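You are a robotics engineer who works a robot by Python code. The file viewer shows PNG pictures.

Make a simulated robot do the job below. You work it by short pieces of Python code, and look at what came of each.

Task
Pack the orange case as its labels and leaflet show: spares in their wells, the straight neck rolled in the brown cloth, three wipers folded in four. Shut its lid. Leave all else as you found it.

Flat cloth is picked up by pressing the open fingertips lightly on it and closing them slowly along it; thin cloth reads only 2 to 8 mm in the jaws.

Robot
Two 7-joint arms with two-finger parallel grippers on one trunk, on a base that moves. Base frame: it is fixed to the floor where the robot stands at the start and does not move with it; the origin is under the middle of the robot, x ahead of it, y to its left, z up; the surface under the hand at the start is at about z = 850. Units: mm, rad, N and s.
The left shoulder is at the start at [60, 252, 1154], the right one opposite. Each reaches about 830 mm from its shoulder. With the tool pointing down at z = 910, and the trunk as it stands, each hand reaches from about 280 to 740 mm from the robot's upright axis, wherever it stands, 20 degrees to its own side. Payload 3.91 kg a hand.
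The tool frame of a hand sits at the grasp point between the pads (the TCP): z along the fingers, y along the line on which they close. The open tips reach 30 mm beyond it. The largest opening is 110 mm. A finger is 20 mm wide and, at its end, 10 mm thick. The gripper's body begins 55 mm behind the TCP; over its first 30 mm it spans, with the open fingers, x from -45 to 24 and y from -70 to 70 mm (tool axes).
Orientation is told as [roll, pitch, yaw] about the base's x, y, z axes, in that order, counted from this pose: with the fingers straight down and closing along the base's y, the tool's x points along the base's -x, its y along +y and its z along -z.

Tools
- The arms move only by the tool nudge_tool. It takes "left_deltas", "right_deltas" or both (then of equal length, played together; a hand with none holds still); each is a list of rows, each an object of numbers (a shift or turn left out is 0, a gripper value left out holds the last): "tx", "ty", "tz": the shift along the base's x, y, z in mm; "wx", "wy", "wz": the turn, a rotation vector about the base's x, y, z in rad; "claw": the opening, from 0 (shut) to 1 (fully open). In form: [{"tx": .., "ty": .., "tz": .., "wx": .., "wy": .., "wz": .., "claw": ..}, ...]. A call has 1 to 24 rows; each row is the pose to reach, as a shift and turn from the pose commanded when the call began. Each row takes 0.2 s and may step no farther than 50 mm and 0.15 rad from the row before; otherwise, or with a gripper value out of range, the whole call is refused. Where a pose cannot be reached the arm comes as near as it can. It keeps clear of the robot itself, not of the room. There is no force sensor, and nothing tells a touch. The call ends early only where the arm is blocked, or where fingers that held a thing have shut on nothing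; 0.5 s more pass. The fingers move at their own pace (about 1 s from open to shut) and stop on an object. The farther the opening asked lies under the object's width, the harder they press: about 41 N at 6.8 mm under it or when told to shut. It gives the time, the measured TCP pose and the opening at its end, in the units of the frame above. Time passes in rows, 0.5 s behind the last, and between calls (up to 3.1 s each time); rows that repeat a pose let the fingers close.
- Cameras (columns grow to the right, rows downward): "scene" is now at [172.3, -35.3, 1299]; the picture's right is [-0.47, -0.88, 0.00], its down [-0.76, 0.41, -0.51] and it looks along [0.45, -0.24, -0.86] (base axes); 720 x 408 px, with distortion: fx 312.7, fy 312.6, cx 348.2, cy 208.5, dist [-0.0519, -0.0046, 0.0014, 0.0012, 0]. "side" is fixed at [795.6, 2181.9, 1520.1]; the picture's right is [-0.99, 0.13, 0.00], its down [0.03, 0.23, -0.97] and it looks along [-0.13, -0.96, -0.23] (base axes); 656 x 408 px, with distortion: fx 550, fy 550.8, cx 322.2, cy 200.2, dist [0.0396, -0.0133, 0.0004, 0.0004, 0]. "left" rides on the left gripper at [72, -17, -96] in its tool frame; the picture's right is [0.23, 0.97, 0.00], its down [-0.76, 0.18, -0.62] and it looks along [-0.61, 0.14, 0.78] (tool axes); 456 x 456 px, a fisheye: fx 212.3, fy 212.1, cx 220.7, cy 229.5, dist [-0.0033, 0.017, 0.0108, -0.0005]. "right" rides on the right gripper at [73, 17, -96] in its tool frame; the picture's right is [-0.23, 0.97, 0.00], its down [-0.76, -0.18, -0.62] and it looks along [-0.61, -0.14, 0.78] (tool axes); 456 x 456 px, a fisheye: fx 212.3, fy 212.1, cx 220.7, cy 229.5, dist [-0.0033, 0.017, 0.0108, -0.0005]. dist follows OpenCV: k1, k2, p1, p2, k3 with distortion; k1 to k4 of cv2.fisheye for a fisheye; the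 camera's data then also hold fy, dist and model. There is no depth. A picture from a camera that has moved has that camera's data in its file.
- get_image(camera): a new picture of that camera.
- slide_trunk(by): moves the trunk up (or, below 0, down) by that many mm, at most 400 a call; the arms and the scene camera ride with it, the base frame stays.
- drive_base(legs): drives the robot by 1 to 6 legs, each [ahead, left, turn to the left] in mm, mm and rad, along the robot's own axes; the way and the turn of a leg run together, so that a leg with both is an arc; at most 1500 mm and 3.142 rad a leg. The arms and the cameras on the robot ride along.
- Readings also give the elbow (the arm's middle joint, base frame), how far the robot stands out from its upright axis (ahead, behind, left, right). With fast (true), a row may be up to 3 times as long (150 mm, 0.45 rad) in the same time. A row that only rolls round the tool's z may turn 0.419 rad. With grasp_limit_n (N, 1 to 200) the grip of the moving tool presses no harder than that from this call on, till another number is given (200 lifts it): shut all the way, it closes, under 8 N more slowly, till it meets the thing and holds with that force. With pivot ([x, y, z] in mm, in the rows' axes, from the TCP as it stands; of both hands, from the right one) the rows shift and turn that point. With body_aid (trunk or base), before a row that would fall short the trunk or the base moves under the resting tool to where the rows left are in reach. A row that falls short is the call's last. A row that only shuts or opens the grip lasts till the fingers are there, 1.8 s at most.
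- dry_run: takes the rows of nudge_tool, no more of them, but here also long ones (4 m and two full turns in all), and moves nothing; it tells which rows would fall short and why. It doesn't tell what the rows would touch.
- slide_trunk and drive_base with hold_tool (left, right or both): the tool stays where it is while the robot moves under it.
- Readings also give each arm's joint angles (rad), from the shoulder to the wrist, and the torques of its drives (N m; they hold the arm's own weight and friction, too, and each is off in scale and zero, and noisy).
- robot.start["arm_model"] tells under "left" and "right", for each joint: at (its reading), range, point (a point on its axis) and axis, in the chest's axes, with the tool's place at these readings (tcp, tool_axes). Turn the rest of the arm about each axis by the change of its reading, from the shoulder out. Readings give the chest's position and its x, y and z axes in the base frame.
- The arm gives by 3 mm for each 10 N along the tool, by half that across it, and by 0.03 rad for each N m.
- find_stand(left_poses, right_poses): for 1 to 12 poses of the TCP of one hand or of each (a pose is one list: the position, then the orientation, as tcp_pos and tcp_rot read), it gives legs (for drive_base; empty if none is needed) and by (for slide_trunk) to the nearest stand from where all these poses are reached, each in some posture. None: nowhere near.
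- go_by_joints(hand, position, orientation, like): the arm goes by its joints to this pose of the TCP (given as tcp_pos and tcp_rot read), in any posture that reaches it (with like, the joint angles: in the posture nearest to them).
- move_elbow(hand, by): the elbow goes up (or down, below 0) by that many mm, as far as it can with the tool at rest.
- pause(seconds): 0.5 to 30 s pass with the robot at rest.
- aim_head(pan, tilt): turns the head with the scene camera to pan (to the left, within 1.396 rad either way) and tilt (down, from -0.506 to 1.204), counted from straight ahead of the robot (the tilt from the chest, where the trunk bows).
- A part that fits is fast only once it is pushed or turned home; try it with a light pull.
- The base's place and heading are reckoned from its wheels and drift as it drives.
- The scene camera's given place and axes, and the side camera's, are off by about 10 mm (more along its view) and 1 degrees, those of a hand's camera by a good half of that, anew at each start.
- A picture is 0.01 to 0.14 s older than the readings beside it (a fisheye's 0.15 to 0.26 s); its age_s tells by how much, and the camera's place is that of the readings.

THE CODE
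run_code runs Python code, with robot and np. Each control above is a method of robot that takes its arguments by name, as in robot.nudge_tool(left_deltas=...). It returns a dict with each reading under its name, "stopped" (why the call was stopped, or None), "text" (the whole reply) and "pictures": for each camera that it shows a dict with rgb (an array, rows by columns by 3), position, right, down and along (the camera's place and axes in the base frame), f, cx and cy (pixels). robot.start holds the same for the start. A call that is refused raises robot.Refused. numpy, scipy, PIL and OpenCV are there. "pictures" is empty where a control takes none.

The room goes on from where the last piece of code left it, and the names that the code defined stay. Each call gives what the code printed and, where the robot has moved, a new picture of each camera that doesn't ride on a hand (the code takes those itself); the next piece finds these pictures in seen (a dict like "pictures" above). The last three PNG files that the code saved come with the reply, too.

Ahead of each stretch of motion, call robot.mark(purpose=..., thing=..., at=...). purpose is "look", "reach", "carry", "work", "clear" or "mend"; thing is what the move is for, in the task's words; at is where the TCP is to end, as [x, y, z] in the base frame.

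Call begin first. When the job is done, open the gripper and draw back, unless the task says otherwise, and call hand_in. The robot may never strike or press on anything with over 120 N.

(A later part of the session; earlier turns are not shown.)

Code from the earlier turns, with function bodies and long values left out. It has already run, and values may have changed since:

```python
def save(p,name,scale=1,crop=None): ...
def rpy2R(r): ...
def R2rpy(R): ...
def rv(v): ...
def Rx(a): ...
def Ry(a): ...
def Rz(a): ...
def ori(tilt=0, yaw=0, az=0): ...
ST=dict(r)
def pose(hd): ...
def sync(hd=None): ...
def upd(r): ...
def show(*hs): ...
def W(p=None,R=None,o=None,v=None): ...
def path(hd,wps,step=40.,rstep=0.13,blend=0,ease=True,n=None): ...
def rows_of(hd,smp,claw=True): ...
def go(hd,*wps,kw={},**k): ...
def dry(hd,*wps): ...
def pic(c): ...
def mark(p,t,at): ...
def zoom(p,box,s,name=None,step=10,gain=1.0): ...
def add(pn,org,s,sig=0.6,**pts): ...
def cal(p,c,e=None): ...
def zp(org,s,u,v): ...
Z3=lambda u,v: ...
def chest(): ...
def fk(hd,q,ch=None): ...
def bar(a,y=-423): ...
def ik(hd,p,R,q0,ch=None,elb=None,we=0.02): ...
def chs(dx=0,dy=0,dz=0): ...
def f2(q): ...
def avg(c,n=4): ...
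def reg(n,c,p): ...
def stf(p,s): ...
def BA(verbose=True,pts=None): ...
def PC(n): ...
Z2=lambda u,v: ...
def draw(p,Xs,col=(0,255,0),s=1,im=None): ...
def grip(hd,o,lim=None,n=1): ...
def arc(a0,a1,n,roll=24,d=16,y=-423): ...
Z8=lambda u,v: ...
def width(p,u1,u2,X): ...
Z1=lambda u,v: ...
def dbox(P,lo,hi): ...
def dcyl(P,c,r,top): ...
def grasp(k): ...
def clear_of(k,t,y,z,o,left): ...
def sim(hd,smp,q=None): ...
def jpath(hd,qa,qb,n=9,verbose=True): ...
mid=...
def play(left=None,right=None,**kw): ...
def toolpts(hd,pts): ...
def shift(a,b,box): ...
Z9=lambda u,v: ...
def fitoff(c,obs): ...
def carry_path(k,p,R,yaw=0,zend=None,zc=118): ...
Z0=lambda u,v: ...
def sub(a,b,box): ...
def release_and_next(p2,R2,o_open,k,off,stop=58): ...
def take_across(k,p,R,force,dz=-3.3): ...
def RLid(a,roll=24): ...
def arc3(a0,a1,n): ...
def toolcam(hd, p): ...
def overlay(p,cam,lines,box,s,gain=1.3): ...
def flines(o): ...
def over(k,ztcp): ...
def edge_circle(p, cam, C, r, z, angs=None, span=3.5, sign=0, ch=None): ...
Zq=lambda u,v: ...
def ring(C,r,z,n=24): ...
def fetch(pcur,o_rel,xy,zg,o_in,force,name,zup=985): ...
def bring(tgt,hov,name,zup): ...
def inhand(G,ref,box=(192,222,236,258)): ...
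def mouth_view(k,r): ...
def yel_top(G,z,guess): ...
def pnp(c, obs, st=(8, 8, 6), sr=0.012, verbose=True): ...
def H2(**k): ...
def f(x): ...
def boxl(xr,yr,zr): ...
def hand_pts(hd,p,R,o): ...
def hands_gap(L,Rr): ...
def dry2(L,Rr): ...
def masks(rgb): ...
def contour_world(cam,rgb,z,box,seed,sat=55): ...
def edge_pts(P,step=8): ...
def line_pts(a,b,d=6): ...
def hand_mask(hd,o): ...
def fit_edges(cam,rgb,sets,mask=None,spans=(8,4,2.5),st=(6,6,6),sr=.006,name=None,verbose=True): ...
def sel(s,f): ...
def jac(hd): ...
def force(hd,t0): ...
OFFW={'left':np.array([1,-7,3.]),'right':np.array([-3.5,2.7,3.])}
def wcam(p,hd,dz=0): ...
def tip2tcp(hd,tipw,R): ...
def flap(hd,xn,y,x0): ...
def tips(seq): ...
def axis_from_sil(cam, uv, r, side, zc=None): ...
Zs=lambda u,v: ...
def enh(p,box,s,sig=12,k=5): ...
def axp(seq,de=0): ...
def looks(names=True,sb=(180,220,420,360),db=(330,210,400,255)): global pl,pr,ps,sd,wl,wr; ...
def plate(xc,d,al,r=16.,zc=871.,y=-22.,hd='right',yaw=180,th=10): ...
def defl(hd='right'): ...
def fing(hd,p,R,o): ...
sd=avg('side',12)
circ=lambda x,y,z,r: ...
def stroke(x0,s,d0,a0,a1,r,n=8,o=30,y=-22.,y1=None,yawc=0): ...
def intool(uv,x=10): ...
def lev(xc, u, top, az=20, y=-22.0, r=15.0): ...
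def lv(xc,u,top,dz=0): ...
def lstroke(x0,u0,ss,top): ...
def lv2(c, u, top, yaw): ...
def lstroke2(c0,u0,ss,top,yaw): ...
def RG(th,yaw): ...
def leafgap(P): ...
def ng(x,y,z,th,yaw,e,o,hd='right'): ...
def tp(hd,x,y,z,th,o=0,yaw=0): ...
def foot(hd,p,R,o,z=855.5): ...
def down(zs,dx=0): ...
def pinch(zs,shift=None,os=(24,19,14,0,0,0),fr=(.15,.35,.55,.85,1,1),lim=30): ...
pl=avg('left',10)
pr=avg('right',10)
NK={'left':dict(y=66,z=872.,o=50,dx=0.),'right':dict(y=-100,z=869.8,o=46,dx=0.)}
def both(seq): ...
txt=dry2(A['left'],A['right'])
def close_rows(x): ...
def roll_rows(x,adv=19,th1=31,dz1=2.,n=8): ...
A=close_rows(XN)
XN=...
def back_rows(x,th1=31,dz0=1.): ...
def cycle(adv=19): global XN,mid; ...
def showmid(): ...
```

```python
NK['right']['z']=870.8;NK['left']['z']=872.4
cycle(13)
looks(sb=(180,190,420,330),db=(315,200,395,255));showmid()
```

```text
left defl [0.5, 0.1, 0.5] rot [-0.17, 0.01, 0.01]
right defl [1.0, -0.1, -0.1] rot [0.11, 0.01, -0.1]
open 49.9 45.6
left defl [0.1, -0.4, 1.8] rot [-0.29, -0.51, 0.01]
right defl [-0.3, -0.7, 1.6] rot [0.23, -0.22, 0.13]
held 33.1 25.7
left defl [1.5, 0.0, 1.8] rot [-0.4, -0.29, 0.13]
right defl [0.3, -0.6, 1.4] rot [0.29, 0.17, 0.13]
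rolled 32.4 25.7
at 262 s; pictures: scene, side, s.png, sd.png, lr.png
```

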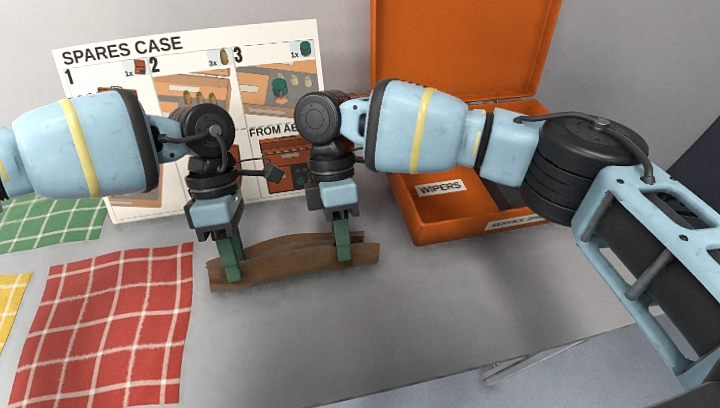

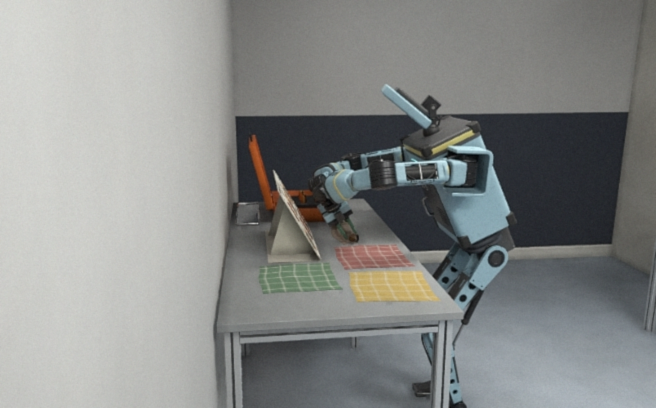

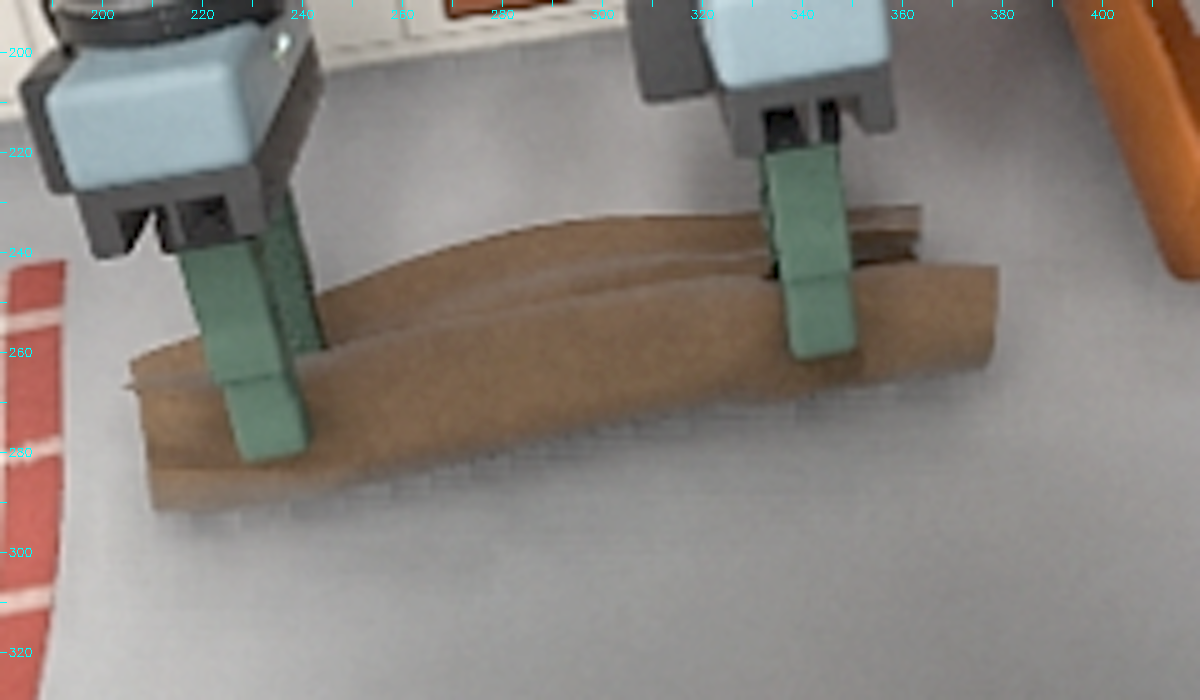

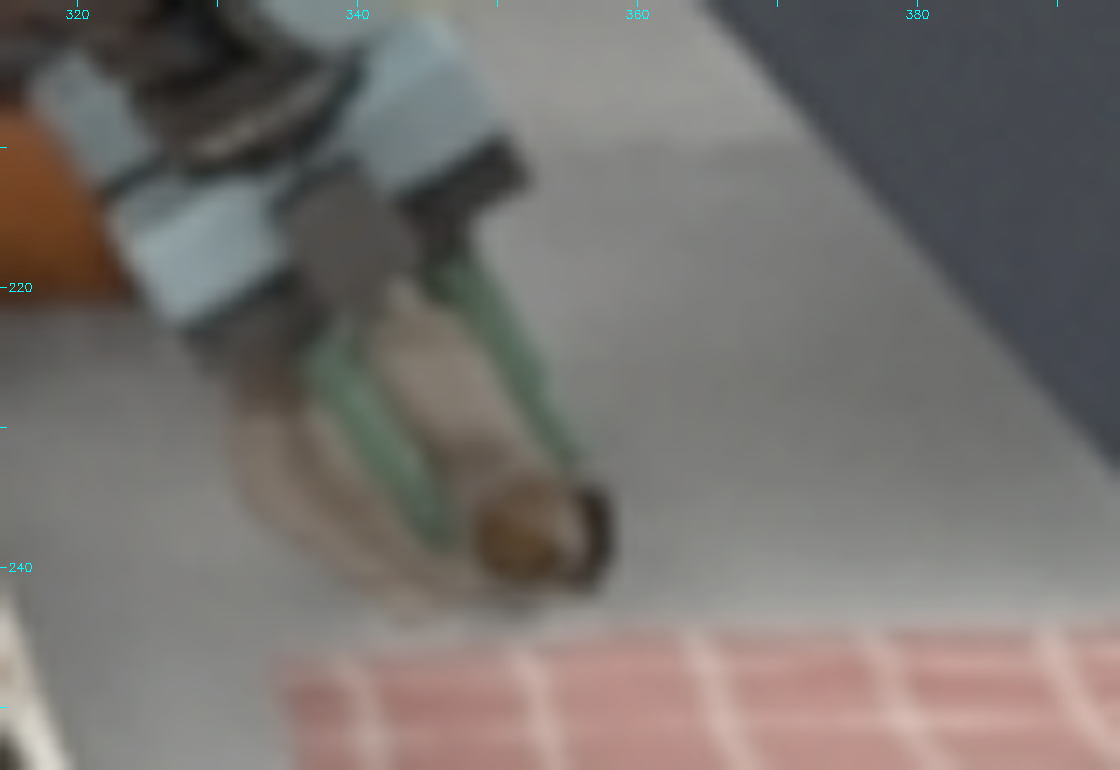

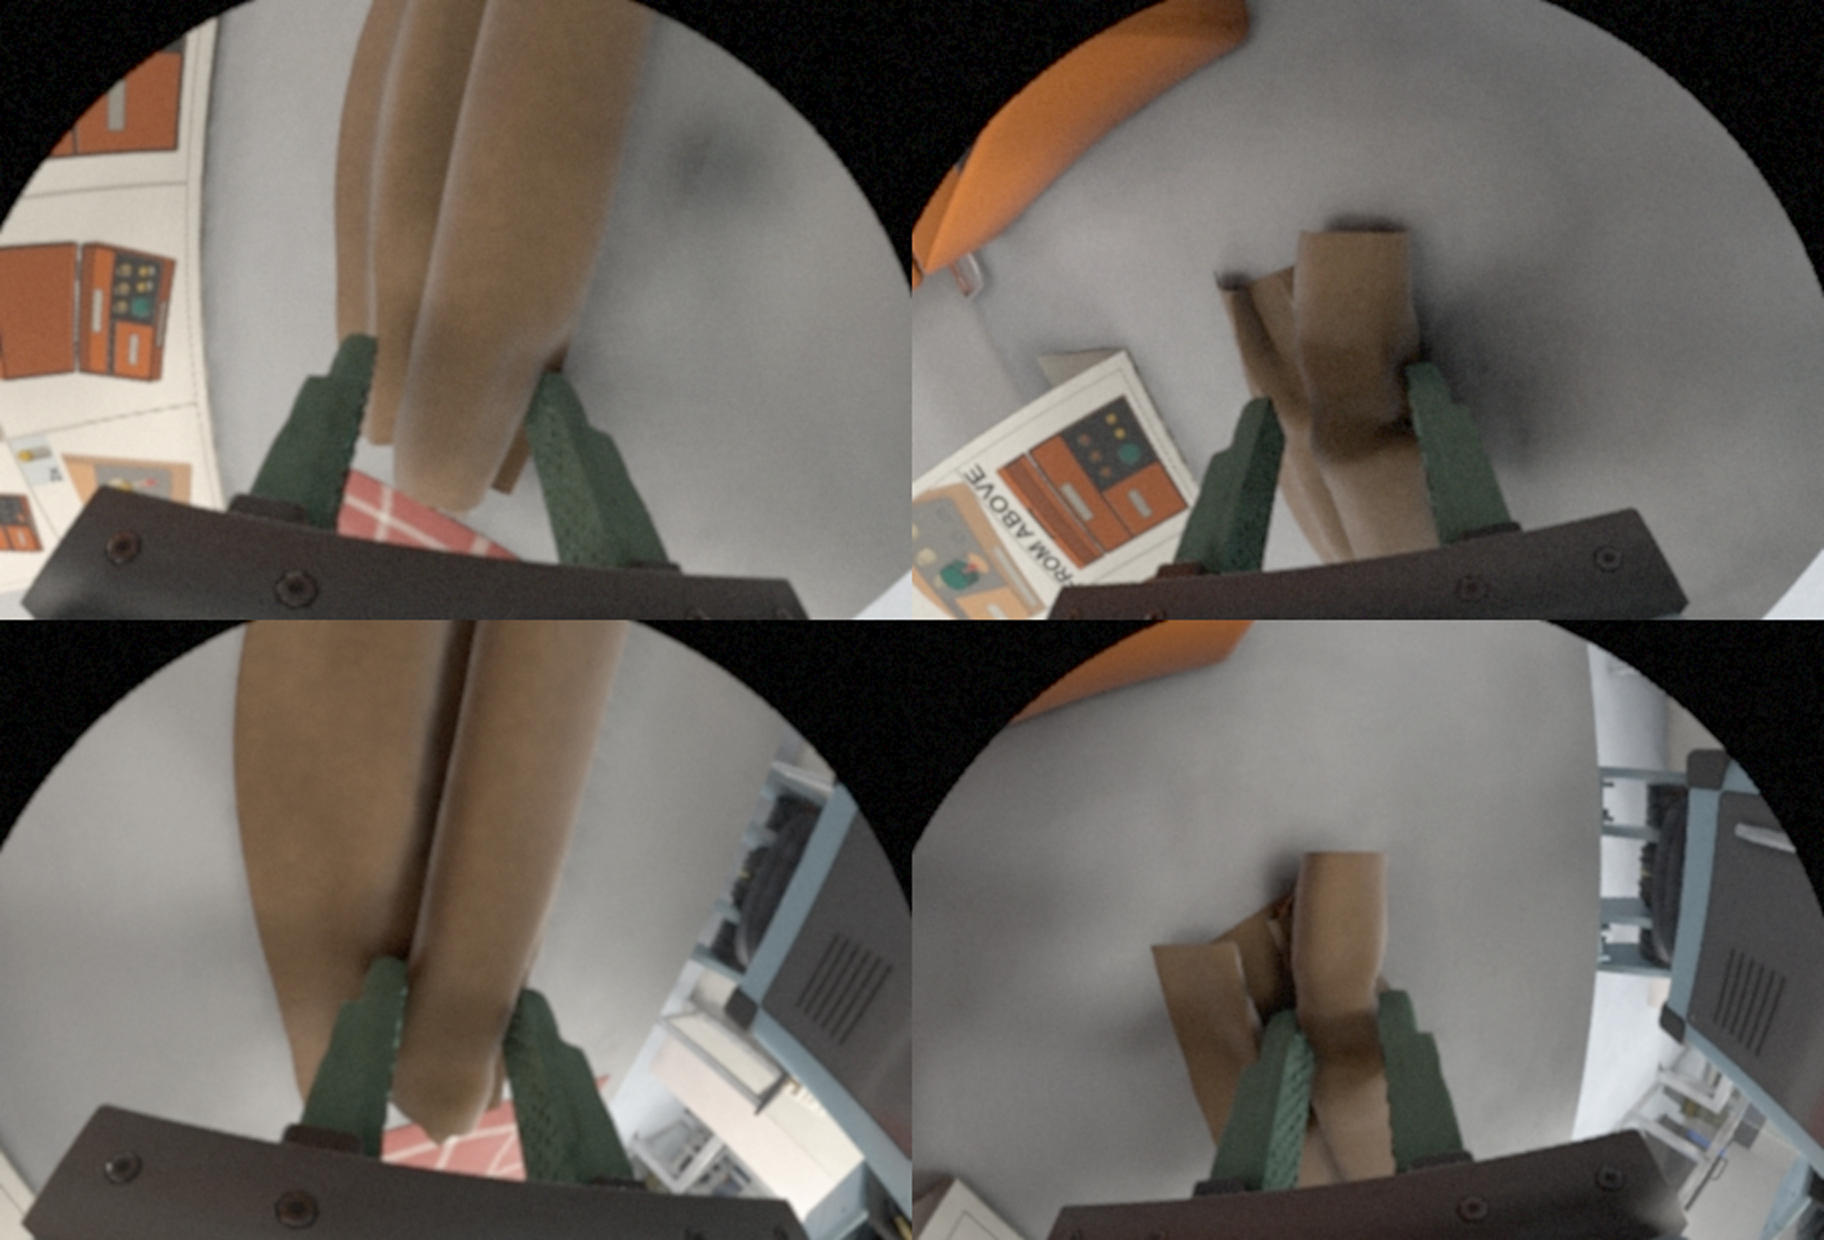

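```python
NK['right']['z']=871.4;NK['left']['z']=873.0
cycle(14)
looks(sb=(180,180,420,320),db=(315,200,395,255));showmid()
```

```text
left defl [0.3, -0.1, 0.2] rot [0.0, -0.11, 0.01]
right defl [0.7, 0.4, -0.0] rot [-0.11, 0.01, 0.01]
open 50.3 45.6
left defl [0.6, -0.3, 2.0] rot [-0.17, -0.11, 0.01]
right defl [0.6, -0.5, 1.5] rot [-0.11, 0.01, 0.18]
held 32.0 26.1
left defl [0.3, 0.3, -0.2] rot [0.11, -0.0, 0.41]
right defl [0.6, -0.6, 1.6] rot [0.4, 0.28, 0.18]
rolled 32.0 25.7
at 269 s; pictures: scene, side, s.png, sd.png, lr.png
```

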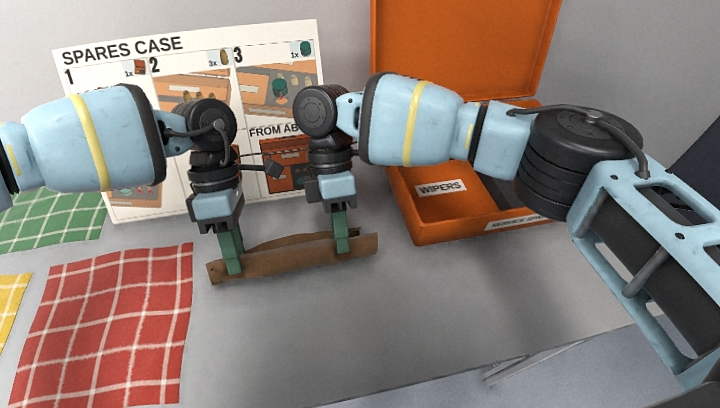

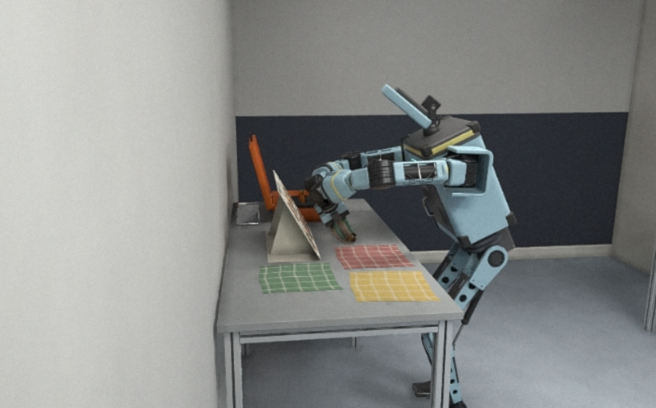

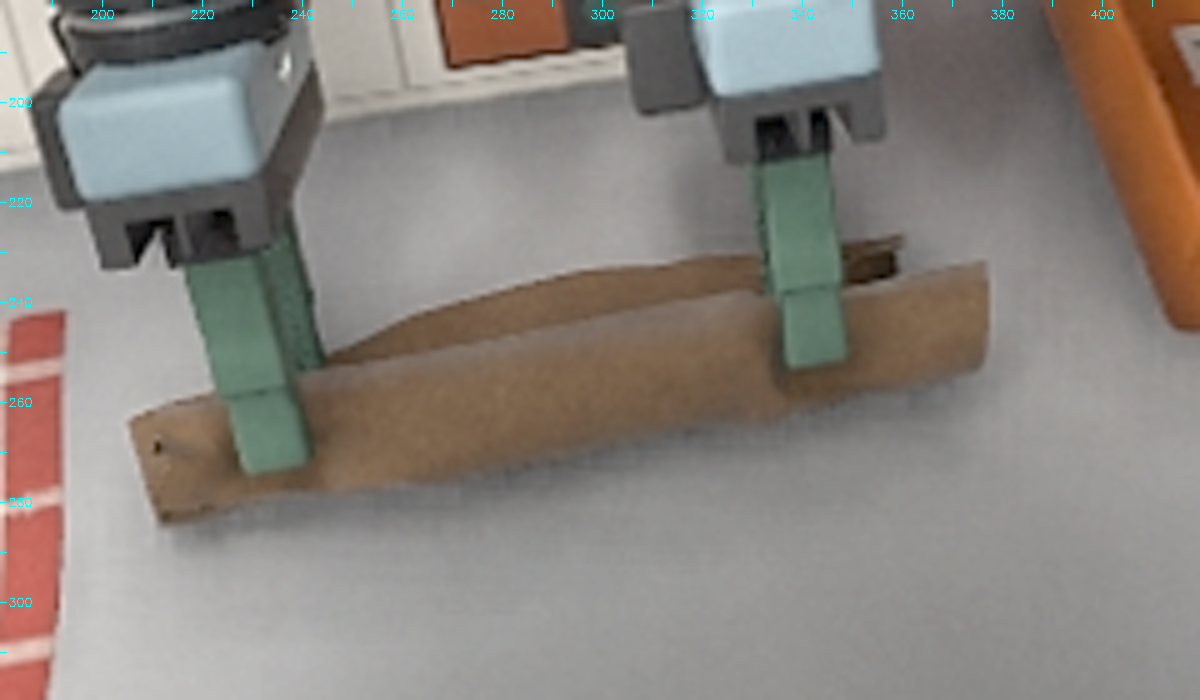

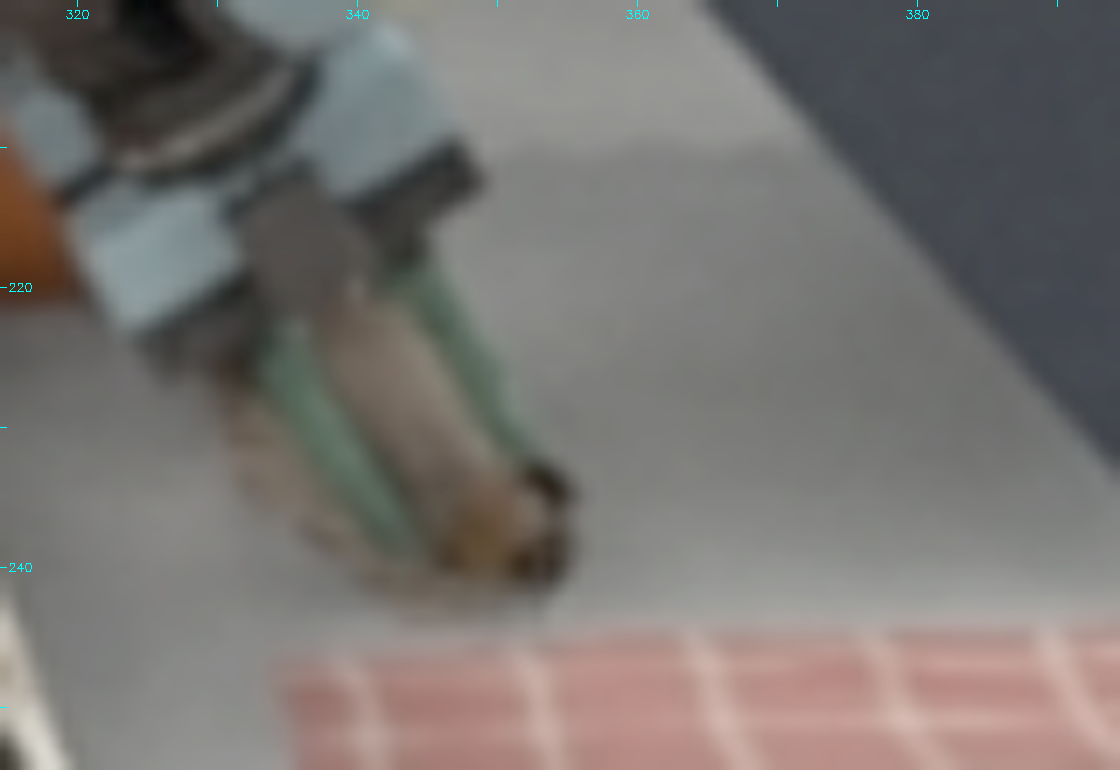

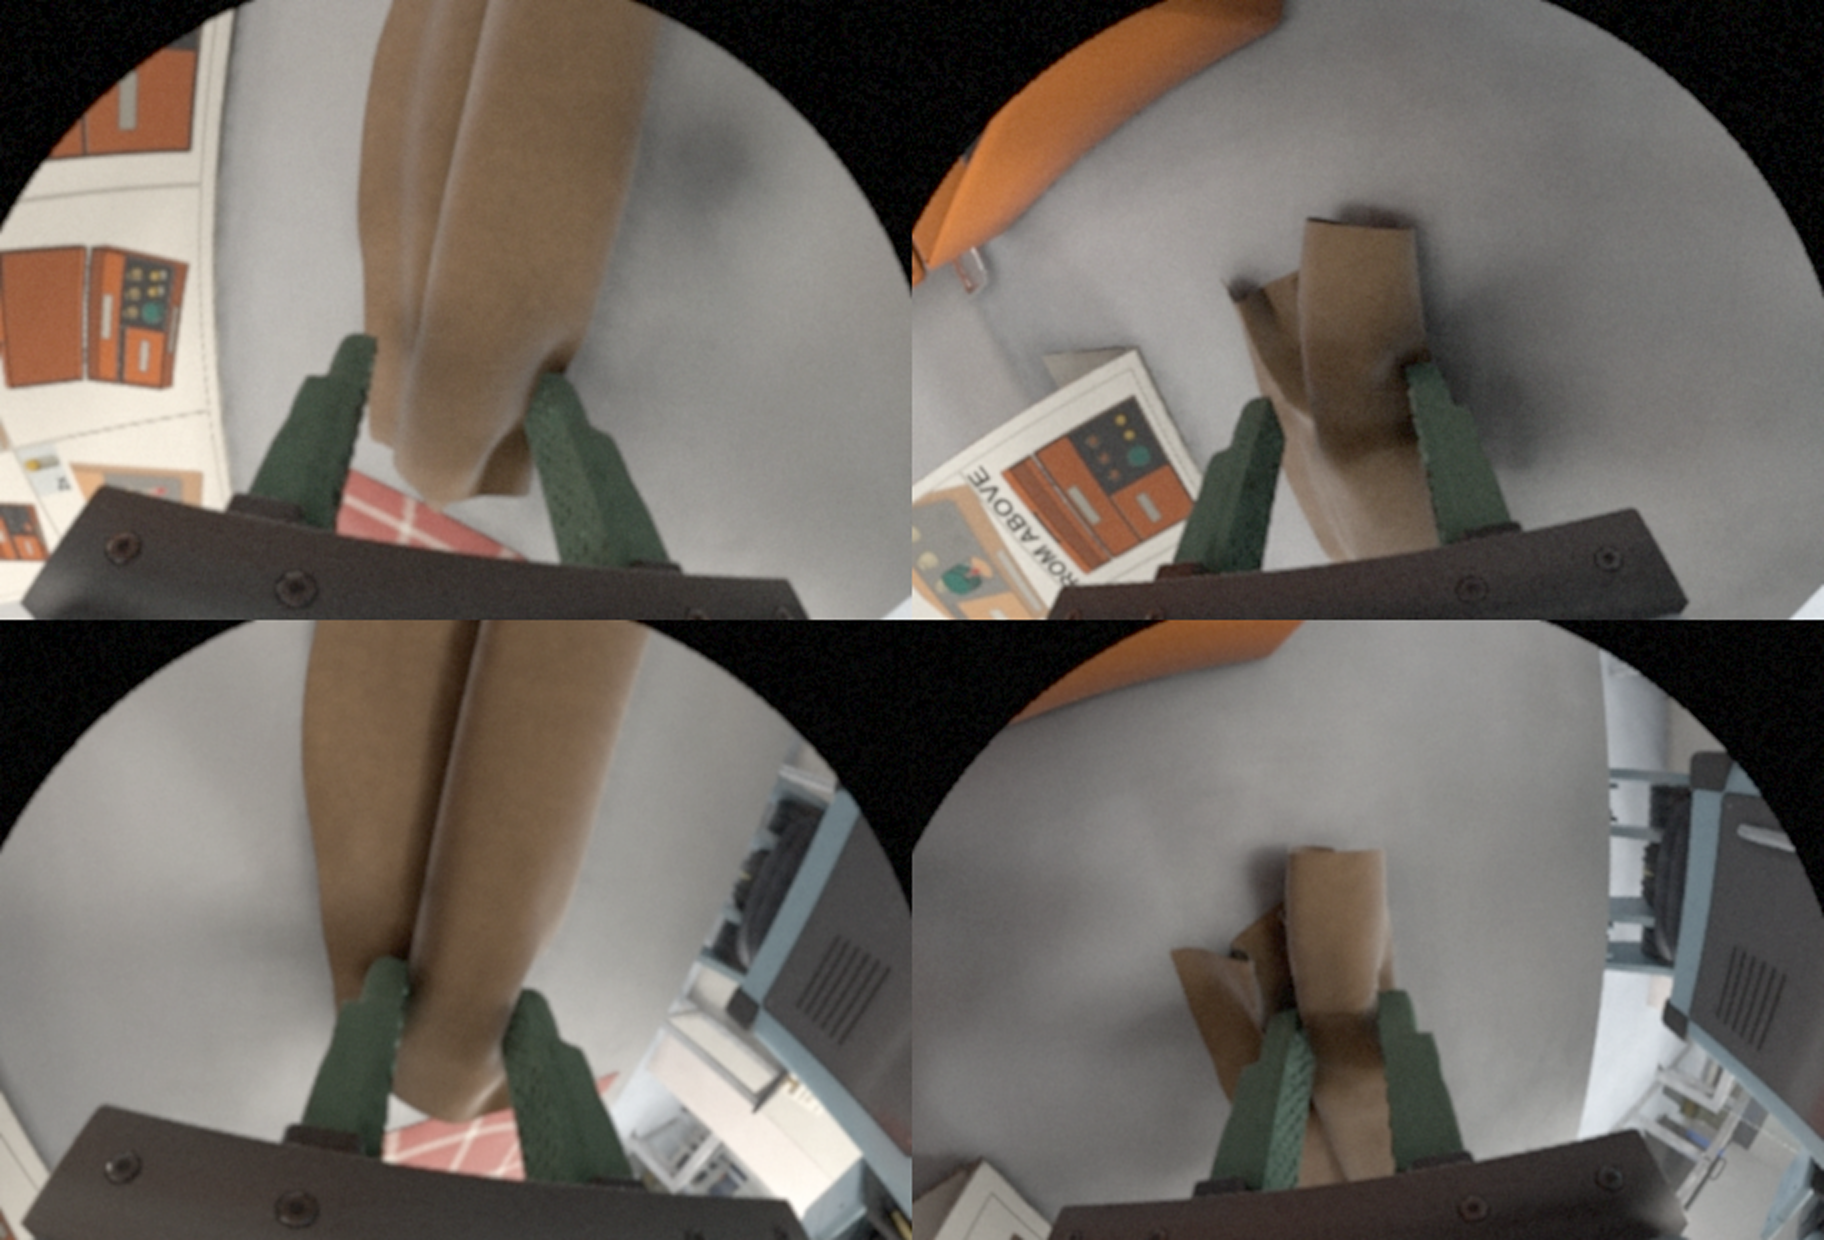

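```python
NK['right']['o']=50;NK['left']['o']=53
cycle(18)
cycle(19)
looks(sb=(180,170,420,310),db=(305,200,385,255));showmid();print(XN)
```

```text
left defl [-0.0, -0.4, 0.1] rot [0.11, -0.11, -0.1]
right defl [1.1, -0.6, -0.1] rot [0.11, -0.28, -0.1]
open 52.6 50.3
left defl [-0.1, 0.1, 1.9] rot [0.06, -0.22, 0.3]
right defl [1.1, -0.9, 0.1] rot [0.29, 0.01, 0.01]
held 33.1 26.1
left defl [1.4, 0.3, 1.1] rot [0.4, -0.12, 0.18]
right defl [-0.1, -0.3, -0.3] rot [-0.23, 0.11, 0.18]
rolled 33.1 26.1
left defl [0.3, -0.3, -0.1] rot [-0.0, -0.16, -0.1]
right defl [1.6, -0.5, -0.3] rot [0.17, 0.07, -0.1]
open 53.0 49.9
left defl [0.0, 0.1, 0.6] rot [-0.0, 0.01, 0.18]
right defl [0.4, -0.5, 0.5] rot [0.06, -0.22, 0.07]
held 33.5 26.1
left defl [0.1, 0.5, -0.9] rot [0.29, -0.0, 0.07]
right defl [1.4, -1.0, 1.6] rot [0.23, 0.23, 0.18]
rolled 33.1 25.7
447.5
at 281 s; pictures: scene, side, s.png, sd.png, lr.png
```

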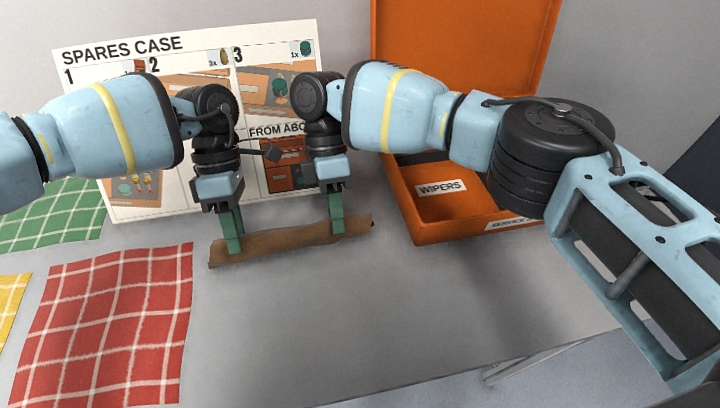

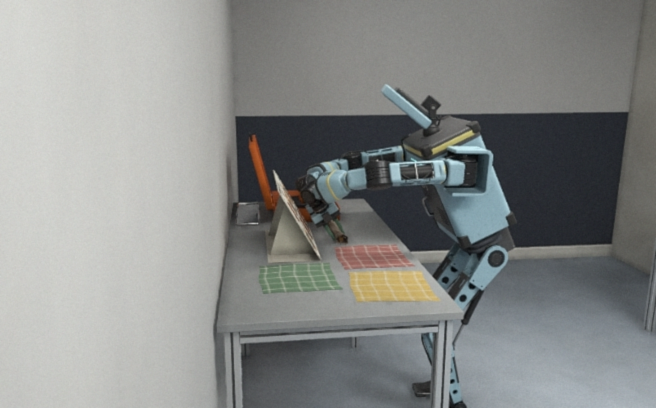

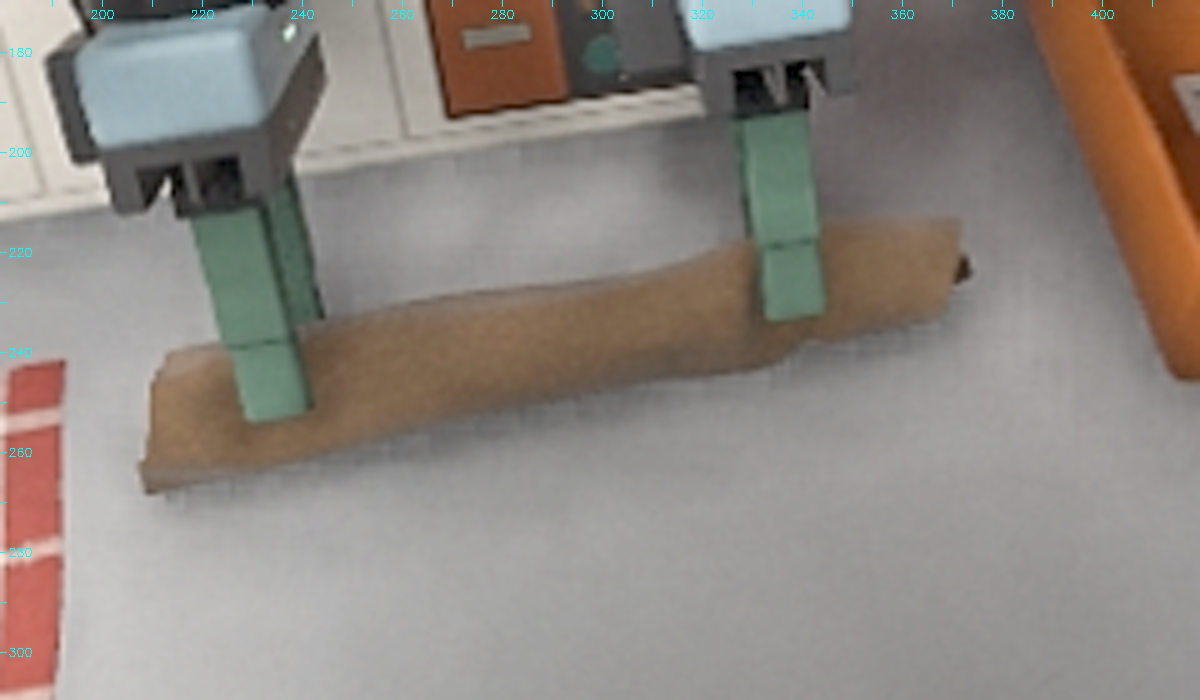

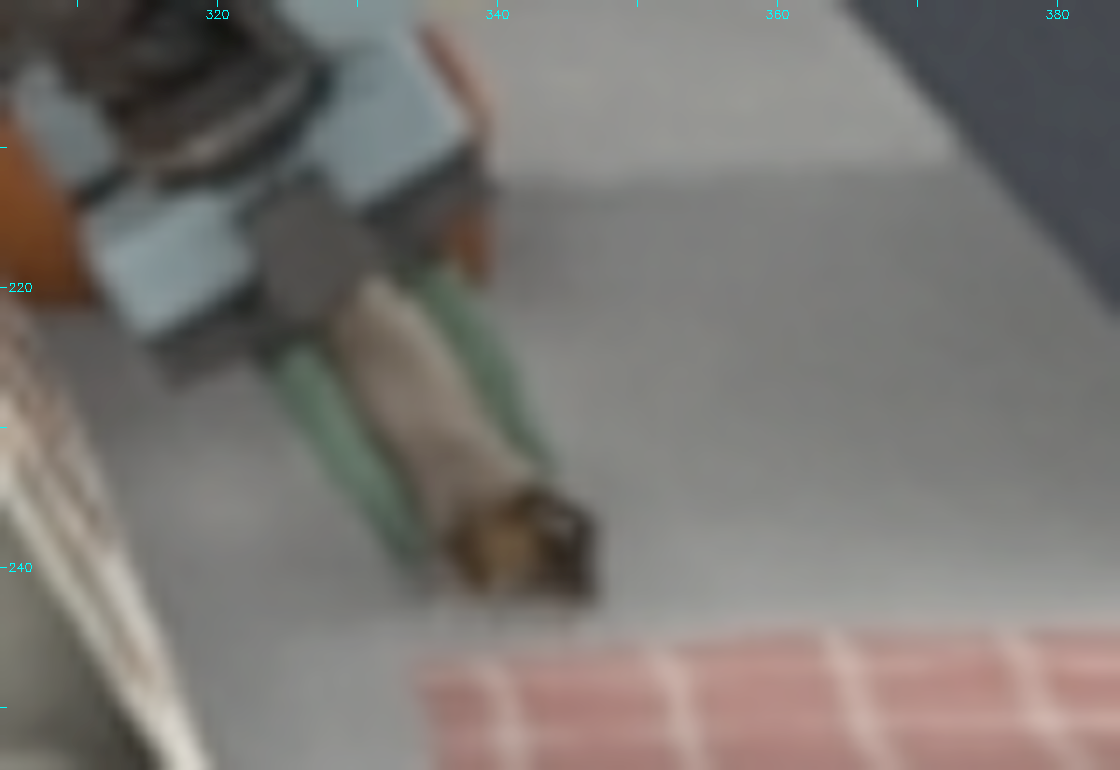

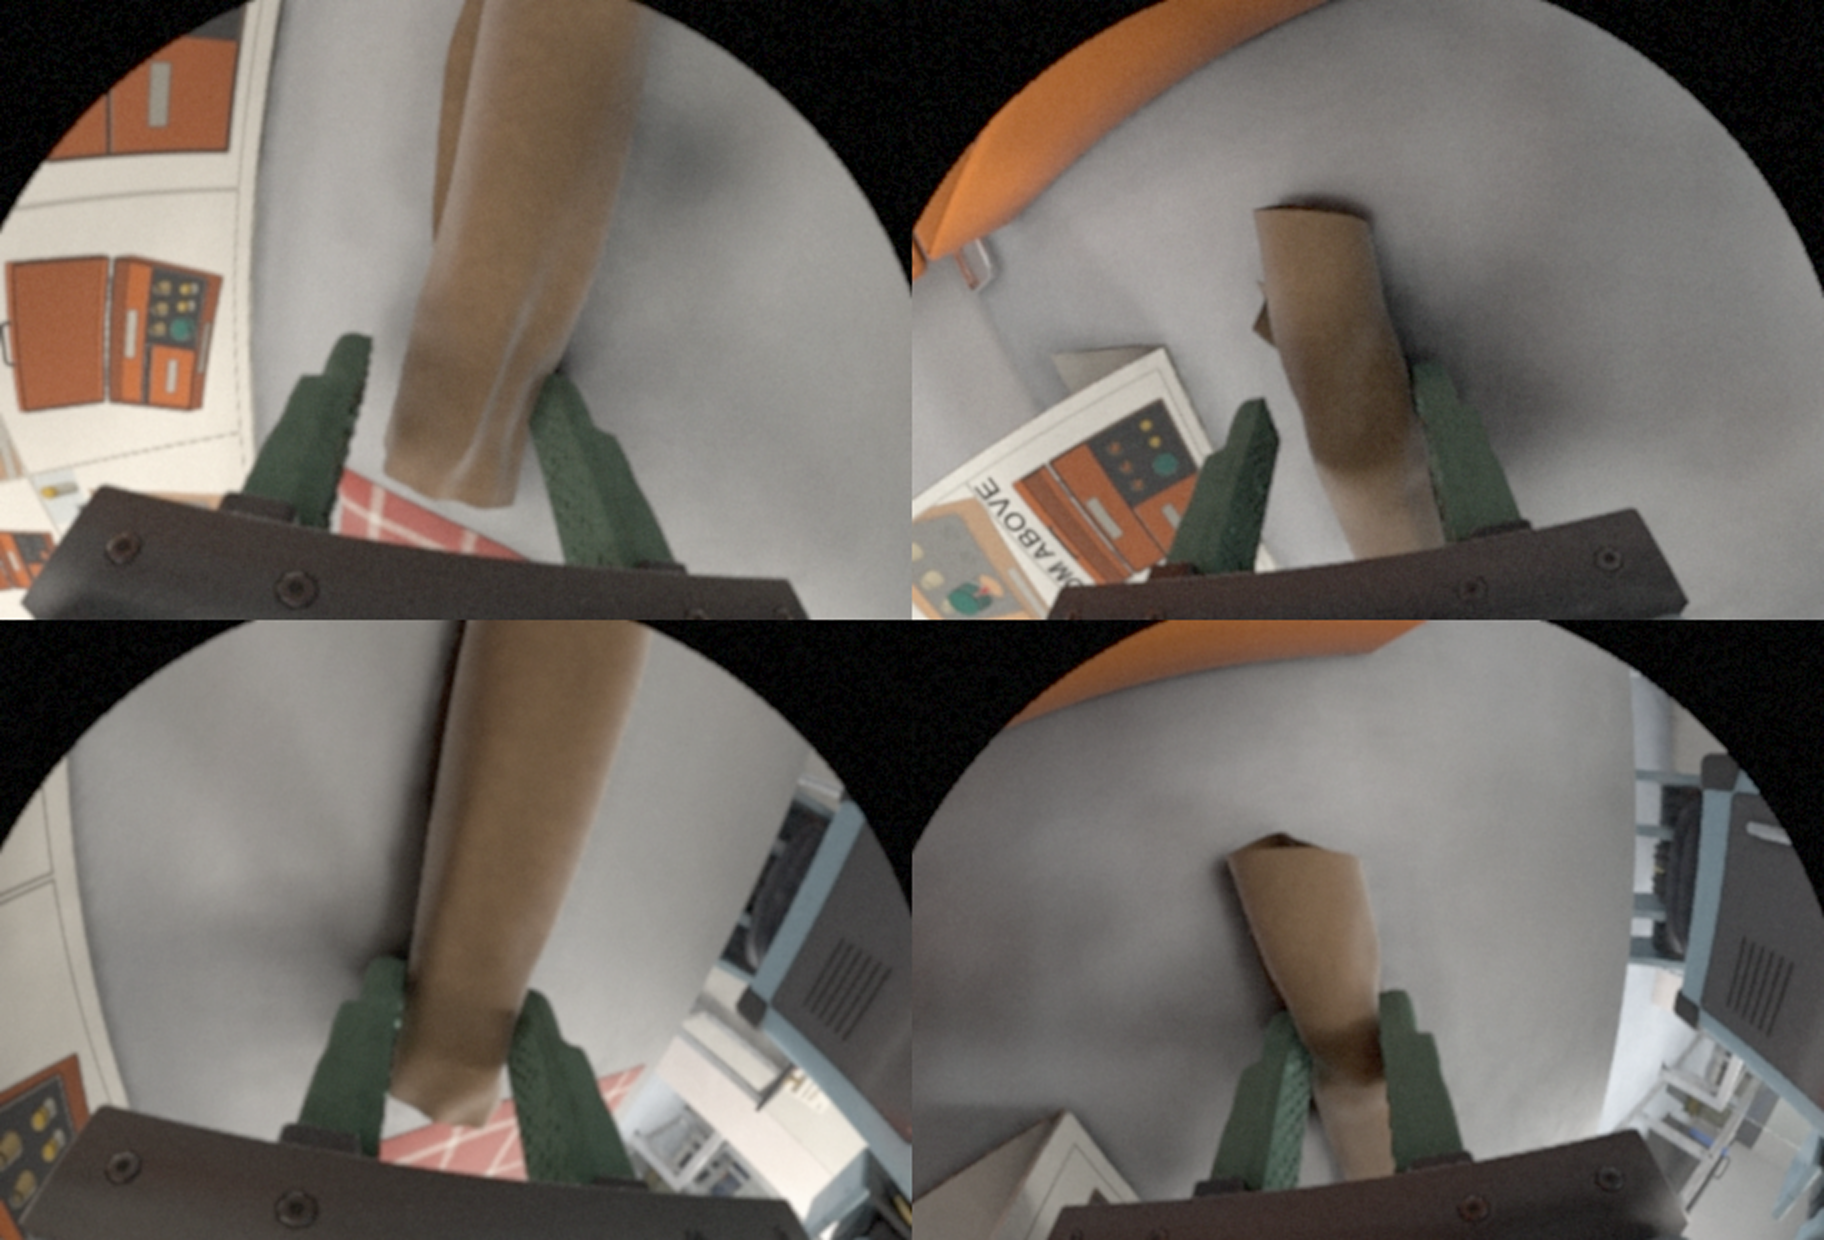

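```python
im=np.hstack([pl['rgb'],pr['rgb']]);save((255*(im/255.)**(1/1.5)).astype(np.uint8),'lr.png',2)
zoom(sd,(380,230,560,408),5,'sd.png',gain=1.3)
def P6(p,R): return list(map(float,p))+list(map(float,R2rpy(R)))
for th in(-12,-20):
    L=[ng(x,-423+84,z,th,0,3,0,'left') for x,z in((655,900),(635,878),(620,960))]
    Rr=[ng(x,-423-82,z,th,0,3,0,'right') for x,z in((655,900),(635,878),(620,960))]
    r=robot.find_stand(left_poses=[P6(p,R) for p,R,o in L],right_poses=[P6(p,R) for p,R,o in Rr]);print(th,r['text'][:300])
c0,C0=chest();print(c0)
for by in(-150,-220,-290,-360):
  for bx in (60,99):
    ch=(c0+[bx+58,by+29.7,0],C0);out=[]
    for hd,y in(('left',-339),('right',-505)):
        p,R,_=ng(650,y,880,-15,0,3,0,hd);q,e,pts=ik(hd,p,R,ST[hd+'_joint angles'],ch);out.append((q.round(2).tolist(),round(e,1),pts[3].round().tolist()))
    print(bx,by,*out,sep='\n    ')
```

```text
-12 legs: [[150.0, -300.0, 0.0]]
by: -100.0
-20 legs: [[150.0, -225.0, 0.0], [0.0, 0.0, -0.262]]
by: 0.0
[ -18.7  -28.5 1161.7]
60
    -150
    ([1.87, -0.38, -1.57, 0.71, -1.94, 1.35, -0.44], np.float64(22.6), [413.0, -50.0, 1111.0])
    ([1.92, 0.95, -1.64, 1.56, 1.36, -1.22, -0.92], np.float64(0.0), [331.0, -656.0, 1132.0])
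99
    -150
    ([1.86, -0.38, -1.57, 0.81, -1.96, 1.41, -0.34], np.float64(6.2), [451.0, -50.0, 1108.0])
    ([1.91, 1.05, -1.62, 1.74, 1.32, -1.24, -0.84], np.float64(0.0), [343.0, -676.0, 1132.0])
60
    -220
    ([2.12, -0.27, -2.05, 0.9, -1.42, 1.14, -0.39], np.float64(0.0), [432.0, -83.0, 1172.0])
    ([1.93, 0.83, -1.64, 1.61, 1.32, -1.26, -0.75], np.float64(0.0), [360.0, -698.0, 1130.0])
99
    -220
    ([2.13, -0.2, -1.98, 1.14, -1.54, 1.17, -0.21], np.float64(0.0), [477.0, -61.0, 1180.0])
    ([1.9, 0.92, -1.62, 1.78, 1.27, -1.29, -0.66], np.float64(0.0), [377.0, -719.0, 1127.0])
60
    -290
    ([2.17, -0.04, -2.05, 1.2, -1.5, 1.1, -0.31], np.float64(0.0), [448.0, -80.0, 1191.0])
    ([1.93, 0.69, -1.65, 1.61, 1.29, -1.29, -0.61], np.float64(0.0), [390.0, -731.0, 1128.0])
99
    -290
    ([2.18, 0.01, -2.01, 1.39, -1.59, 1.13, -0.16], np.float64(0.0), [488.0, -63.0, 1196.0])
    ([1.9, 0.76, -1.62, 1.78, 1.24, -1.33, -0.51], np.float64(0.0), [413.0, -751.0, 1124.0])
60
    -360
    ([2.18, 0.16, -2.03, 1.4, -1.59, 1.09, -0.31], np.float64(0.0), [449.0, -81.0, 1195.0])
    ([1.94, 0.52, -1.66, 1.56, 1.28, -1.32, -0.49], np.float64(0.0), [417.0, -754.0, 1128.0])
99
    -360
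    ([2.17, 0.22, -1.98, 1.58, -1.69, 1.14, -0.16], np.float64(0.0), [487.0, -63.0, 1193.0])
    ([1.91, 0.59, -1.63, 1.74, 1.23, -1.37, -0.38], np.float64(0.0), [445.0, -773.0, 1122.0])
at 281 s; pictures: scene, side, lr.png, sd.png
```

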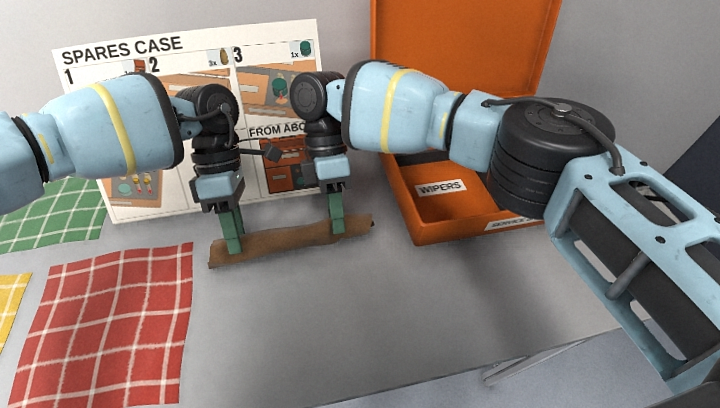

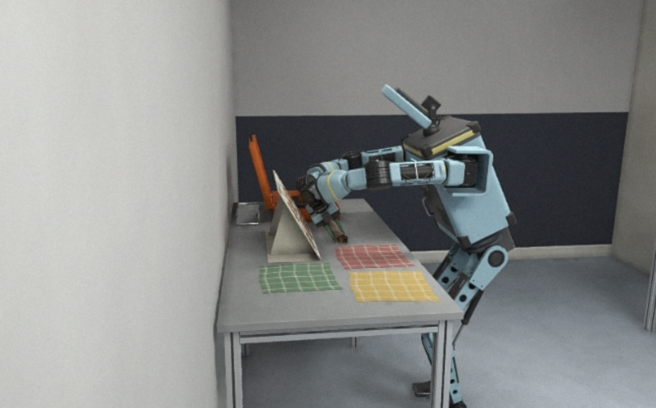

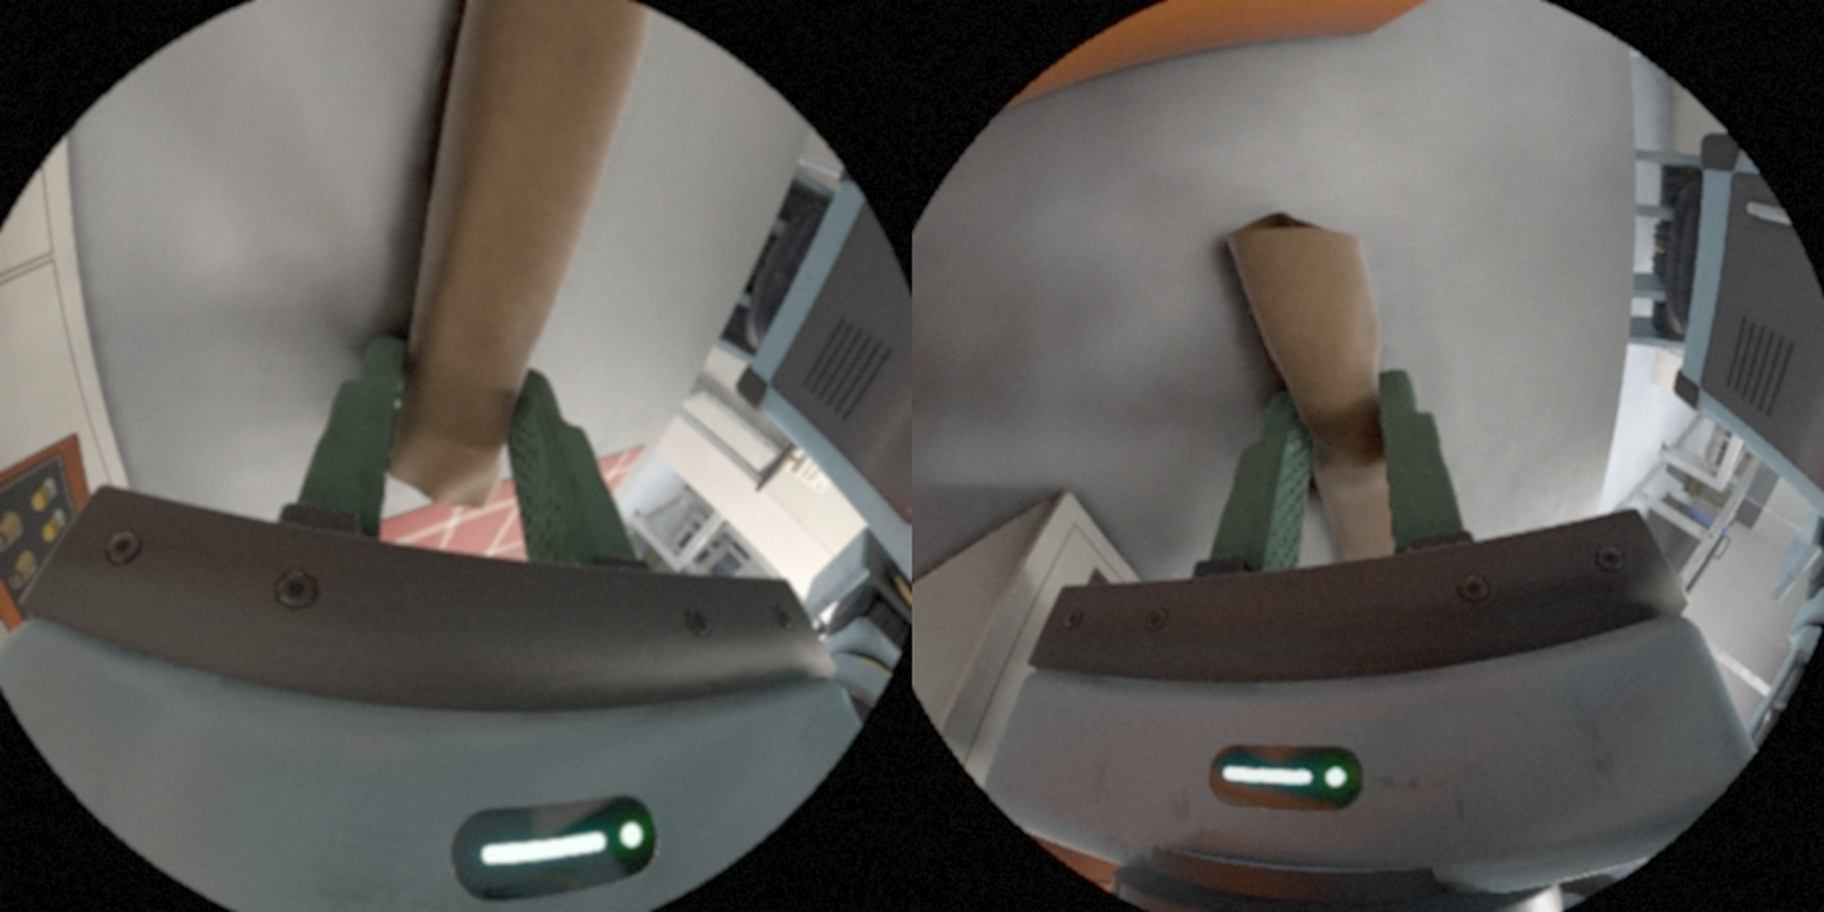

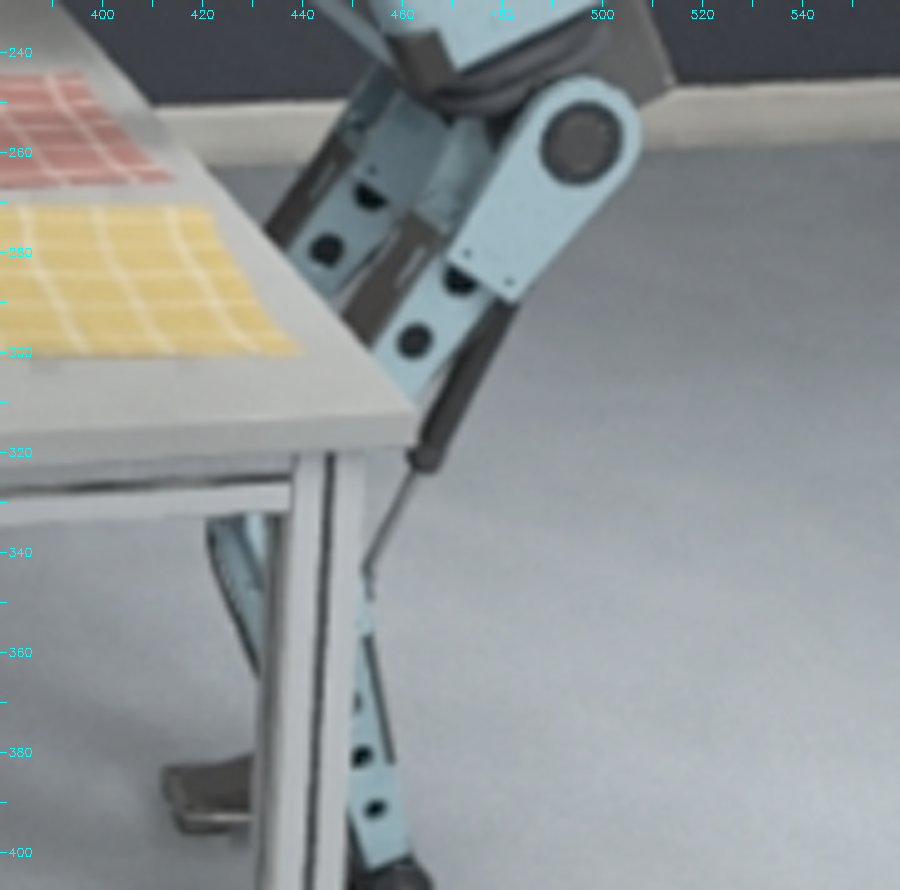

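```python
seq=[]
for t in np.linspace(0,1,8)[1:]:
    s=.6*t+.4*(3*t*t-2*t**3)
    seq.append((XN-12*s,2+118*s,31-41*s,3.3,0))
A=both(seq)
txt=dry2(A['left'],A['right']);print(txt)
if 'every row' in txt:
    mark('carry','straight neck rolled in the brown cloth',A['right'][-1][0])
    play(**A);defl('left');defl('right');print(ST['left_opening'],ST['right_opening'])
looks(sb=(150,130,430,290),db=(305,170,385,225))
```

```text
every row is in reach
NOTE ['stopped in row 6 (right hand): the held thing left the tool; the commanded pose is now the measured one']
STOPPED stopped in row 6 (right hand): the held thing left the tool; the commanded pose is now the measured one
left defl [0.0, 0.0, 0.0] rot [0.0, 0.0, 0.0]
right defl [0.0, 0.0, 0.0] rot [0.0, 0.0, 0.0]
32.4 0.0
at 283 s; pictures: scene, side, lr.png, s.png, sd.png
```

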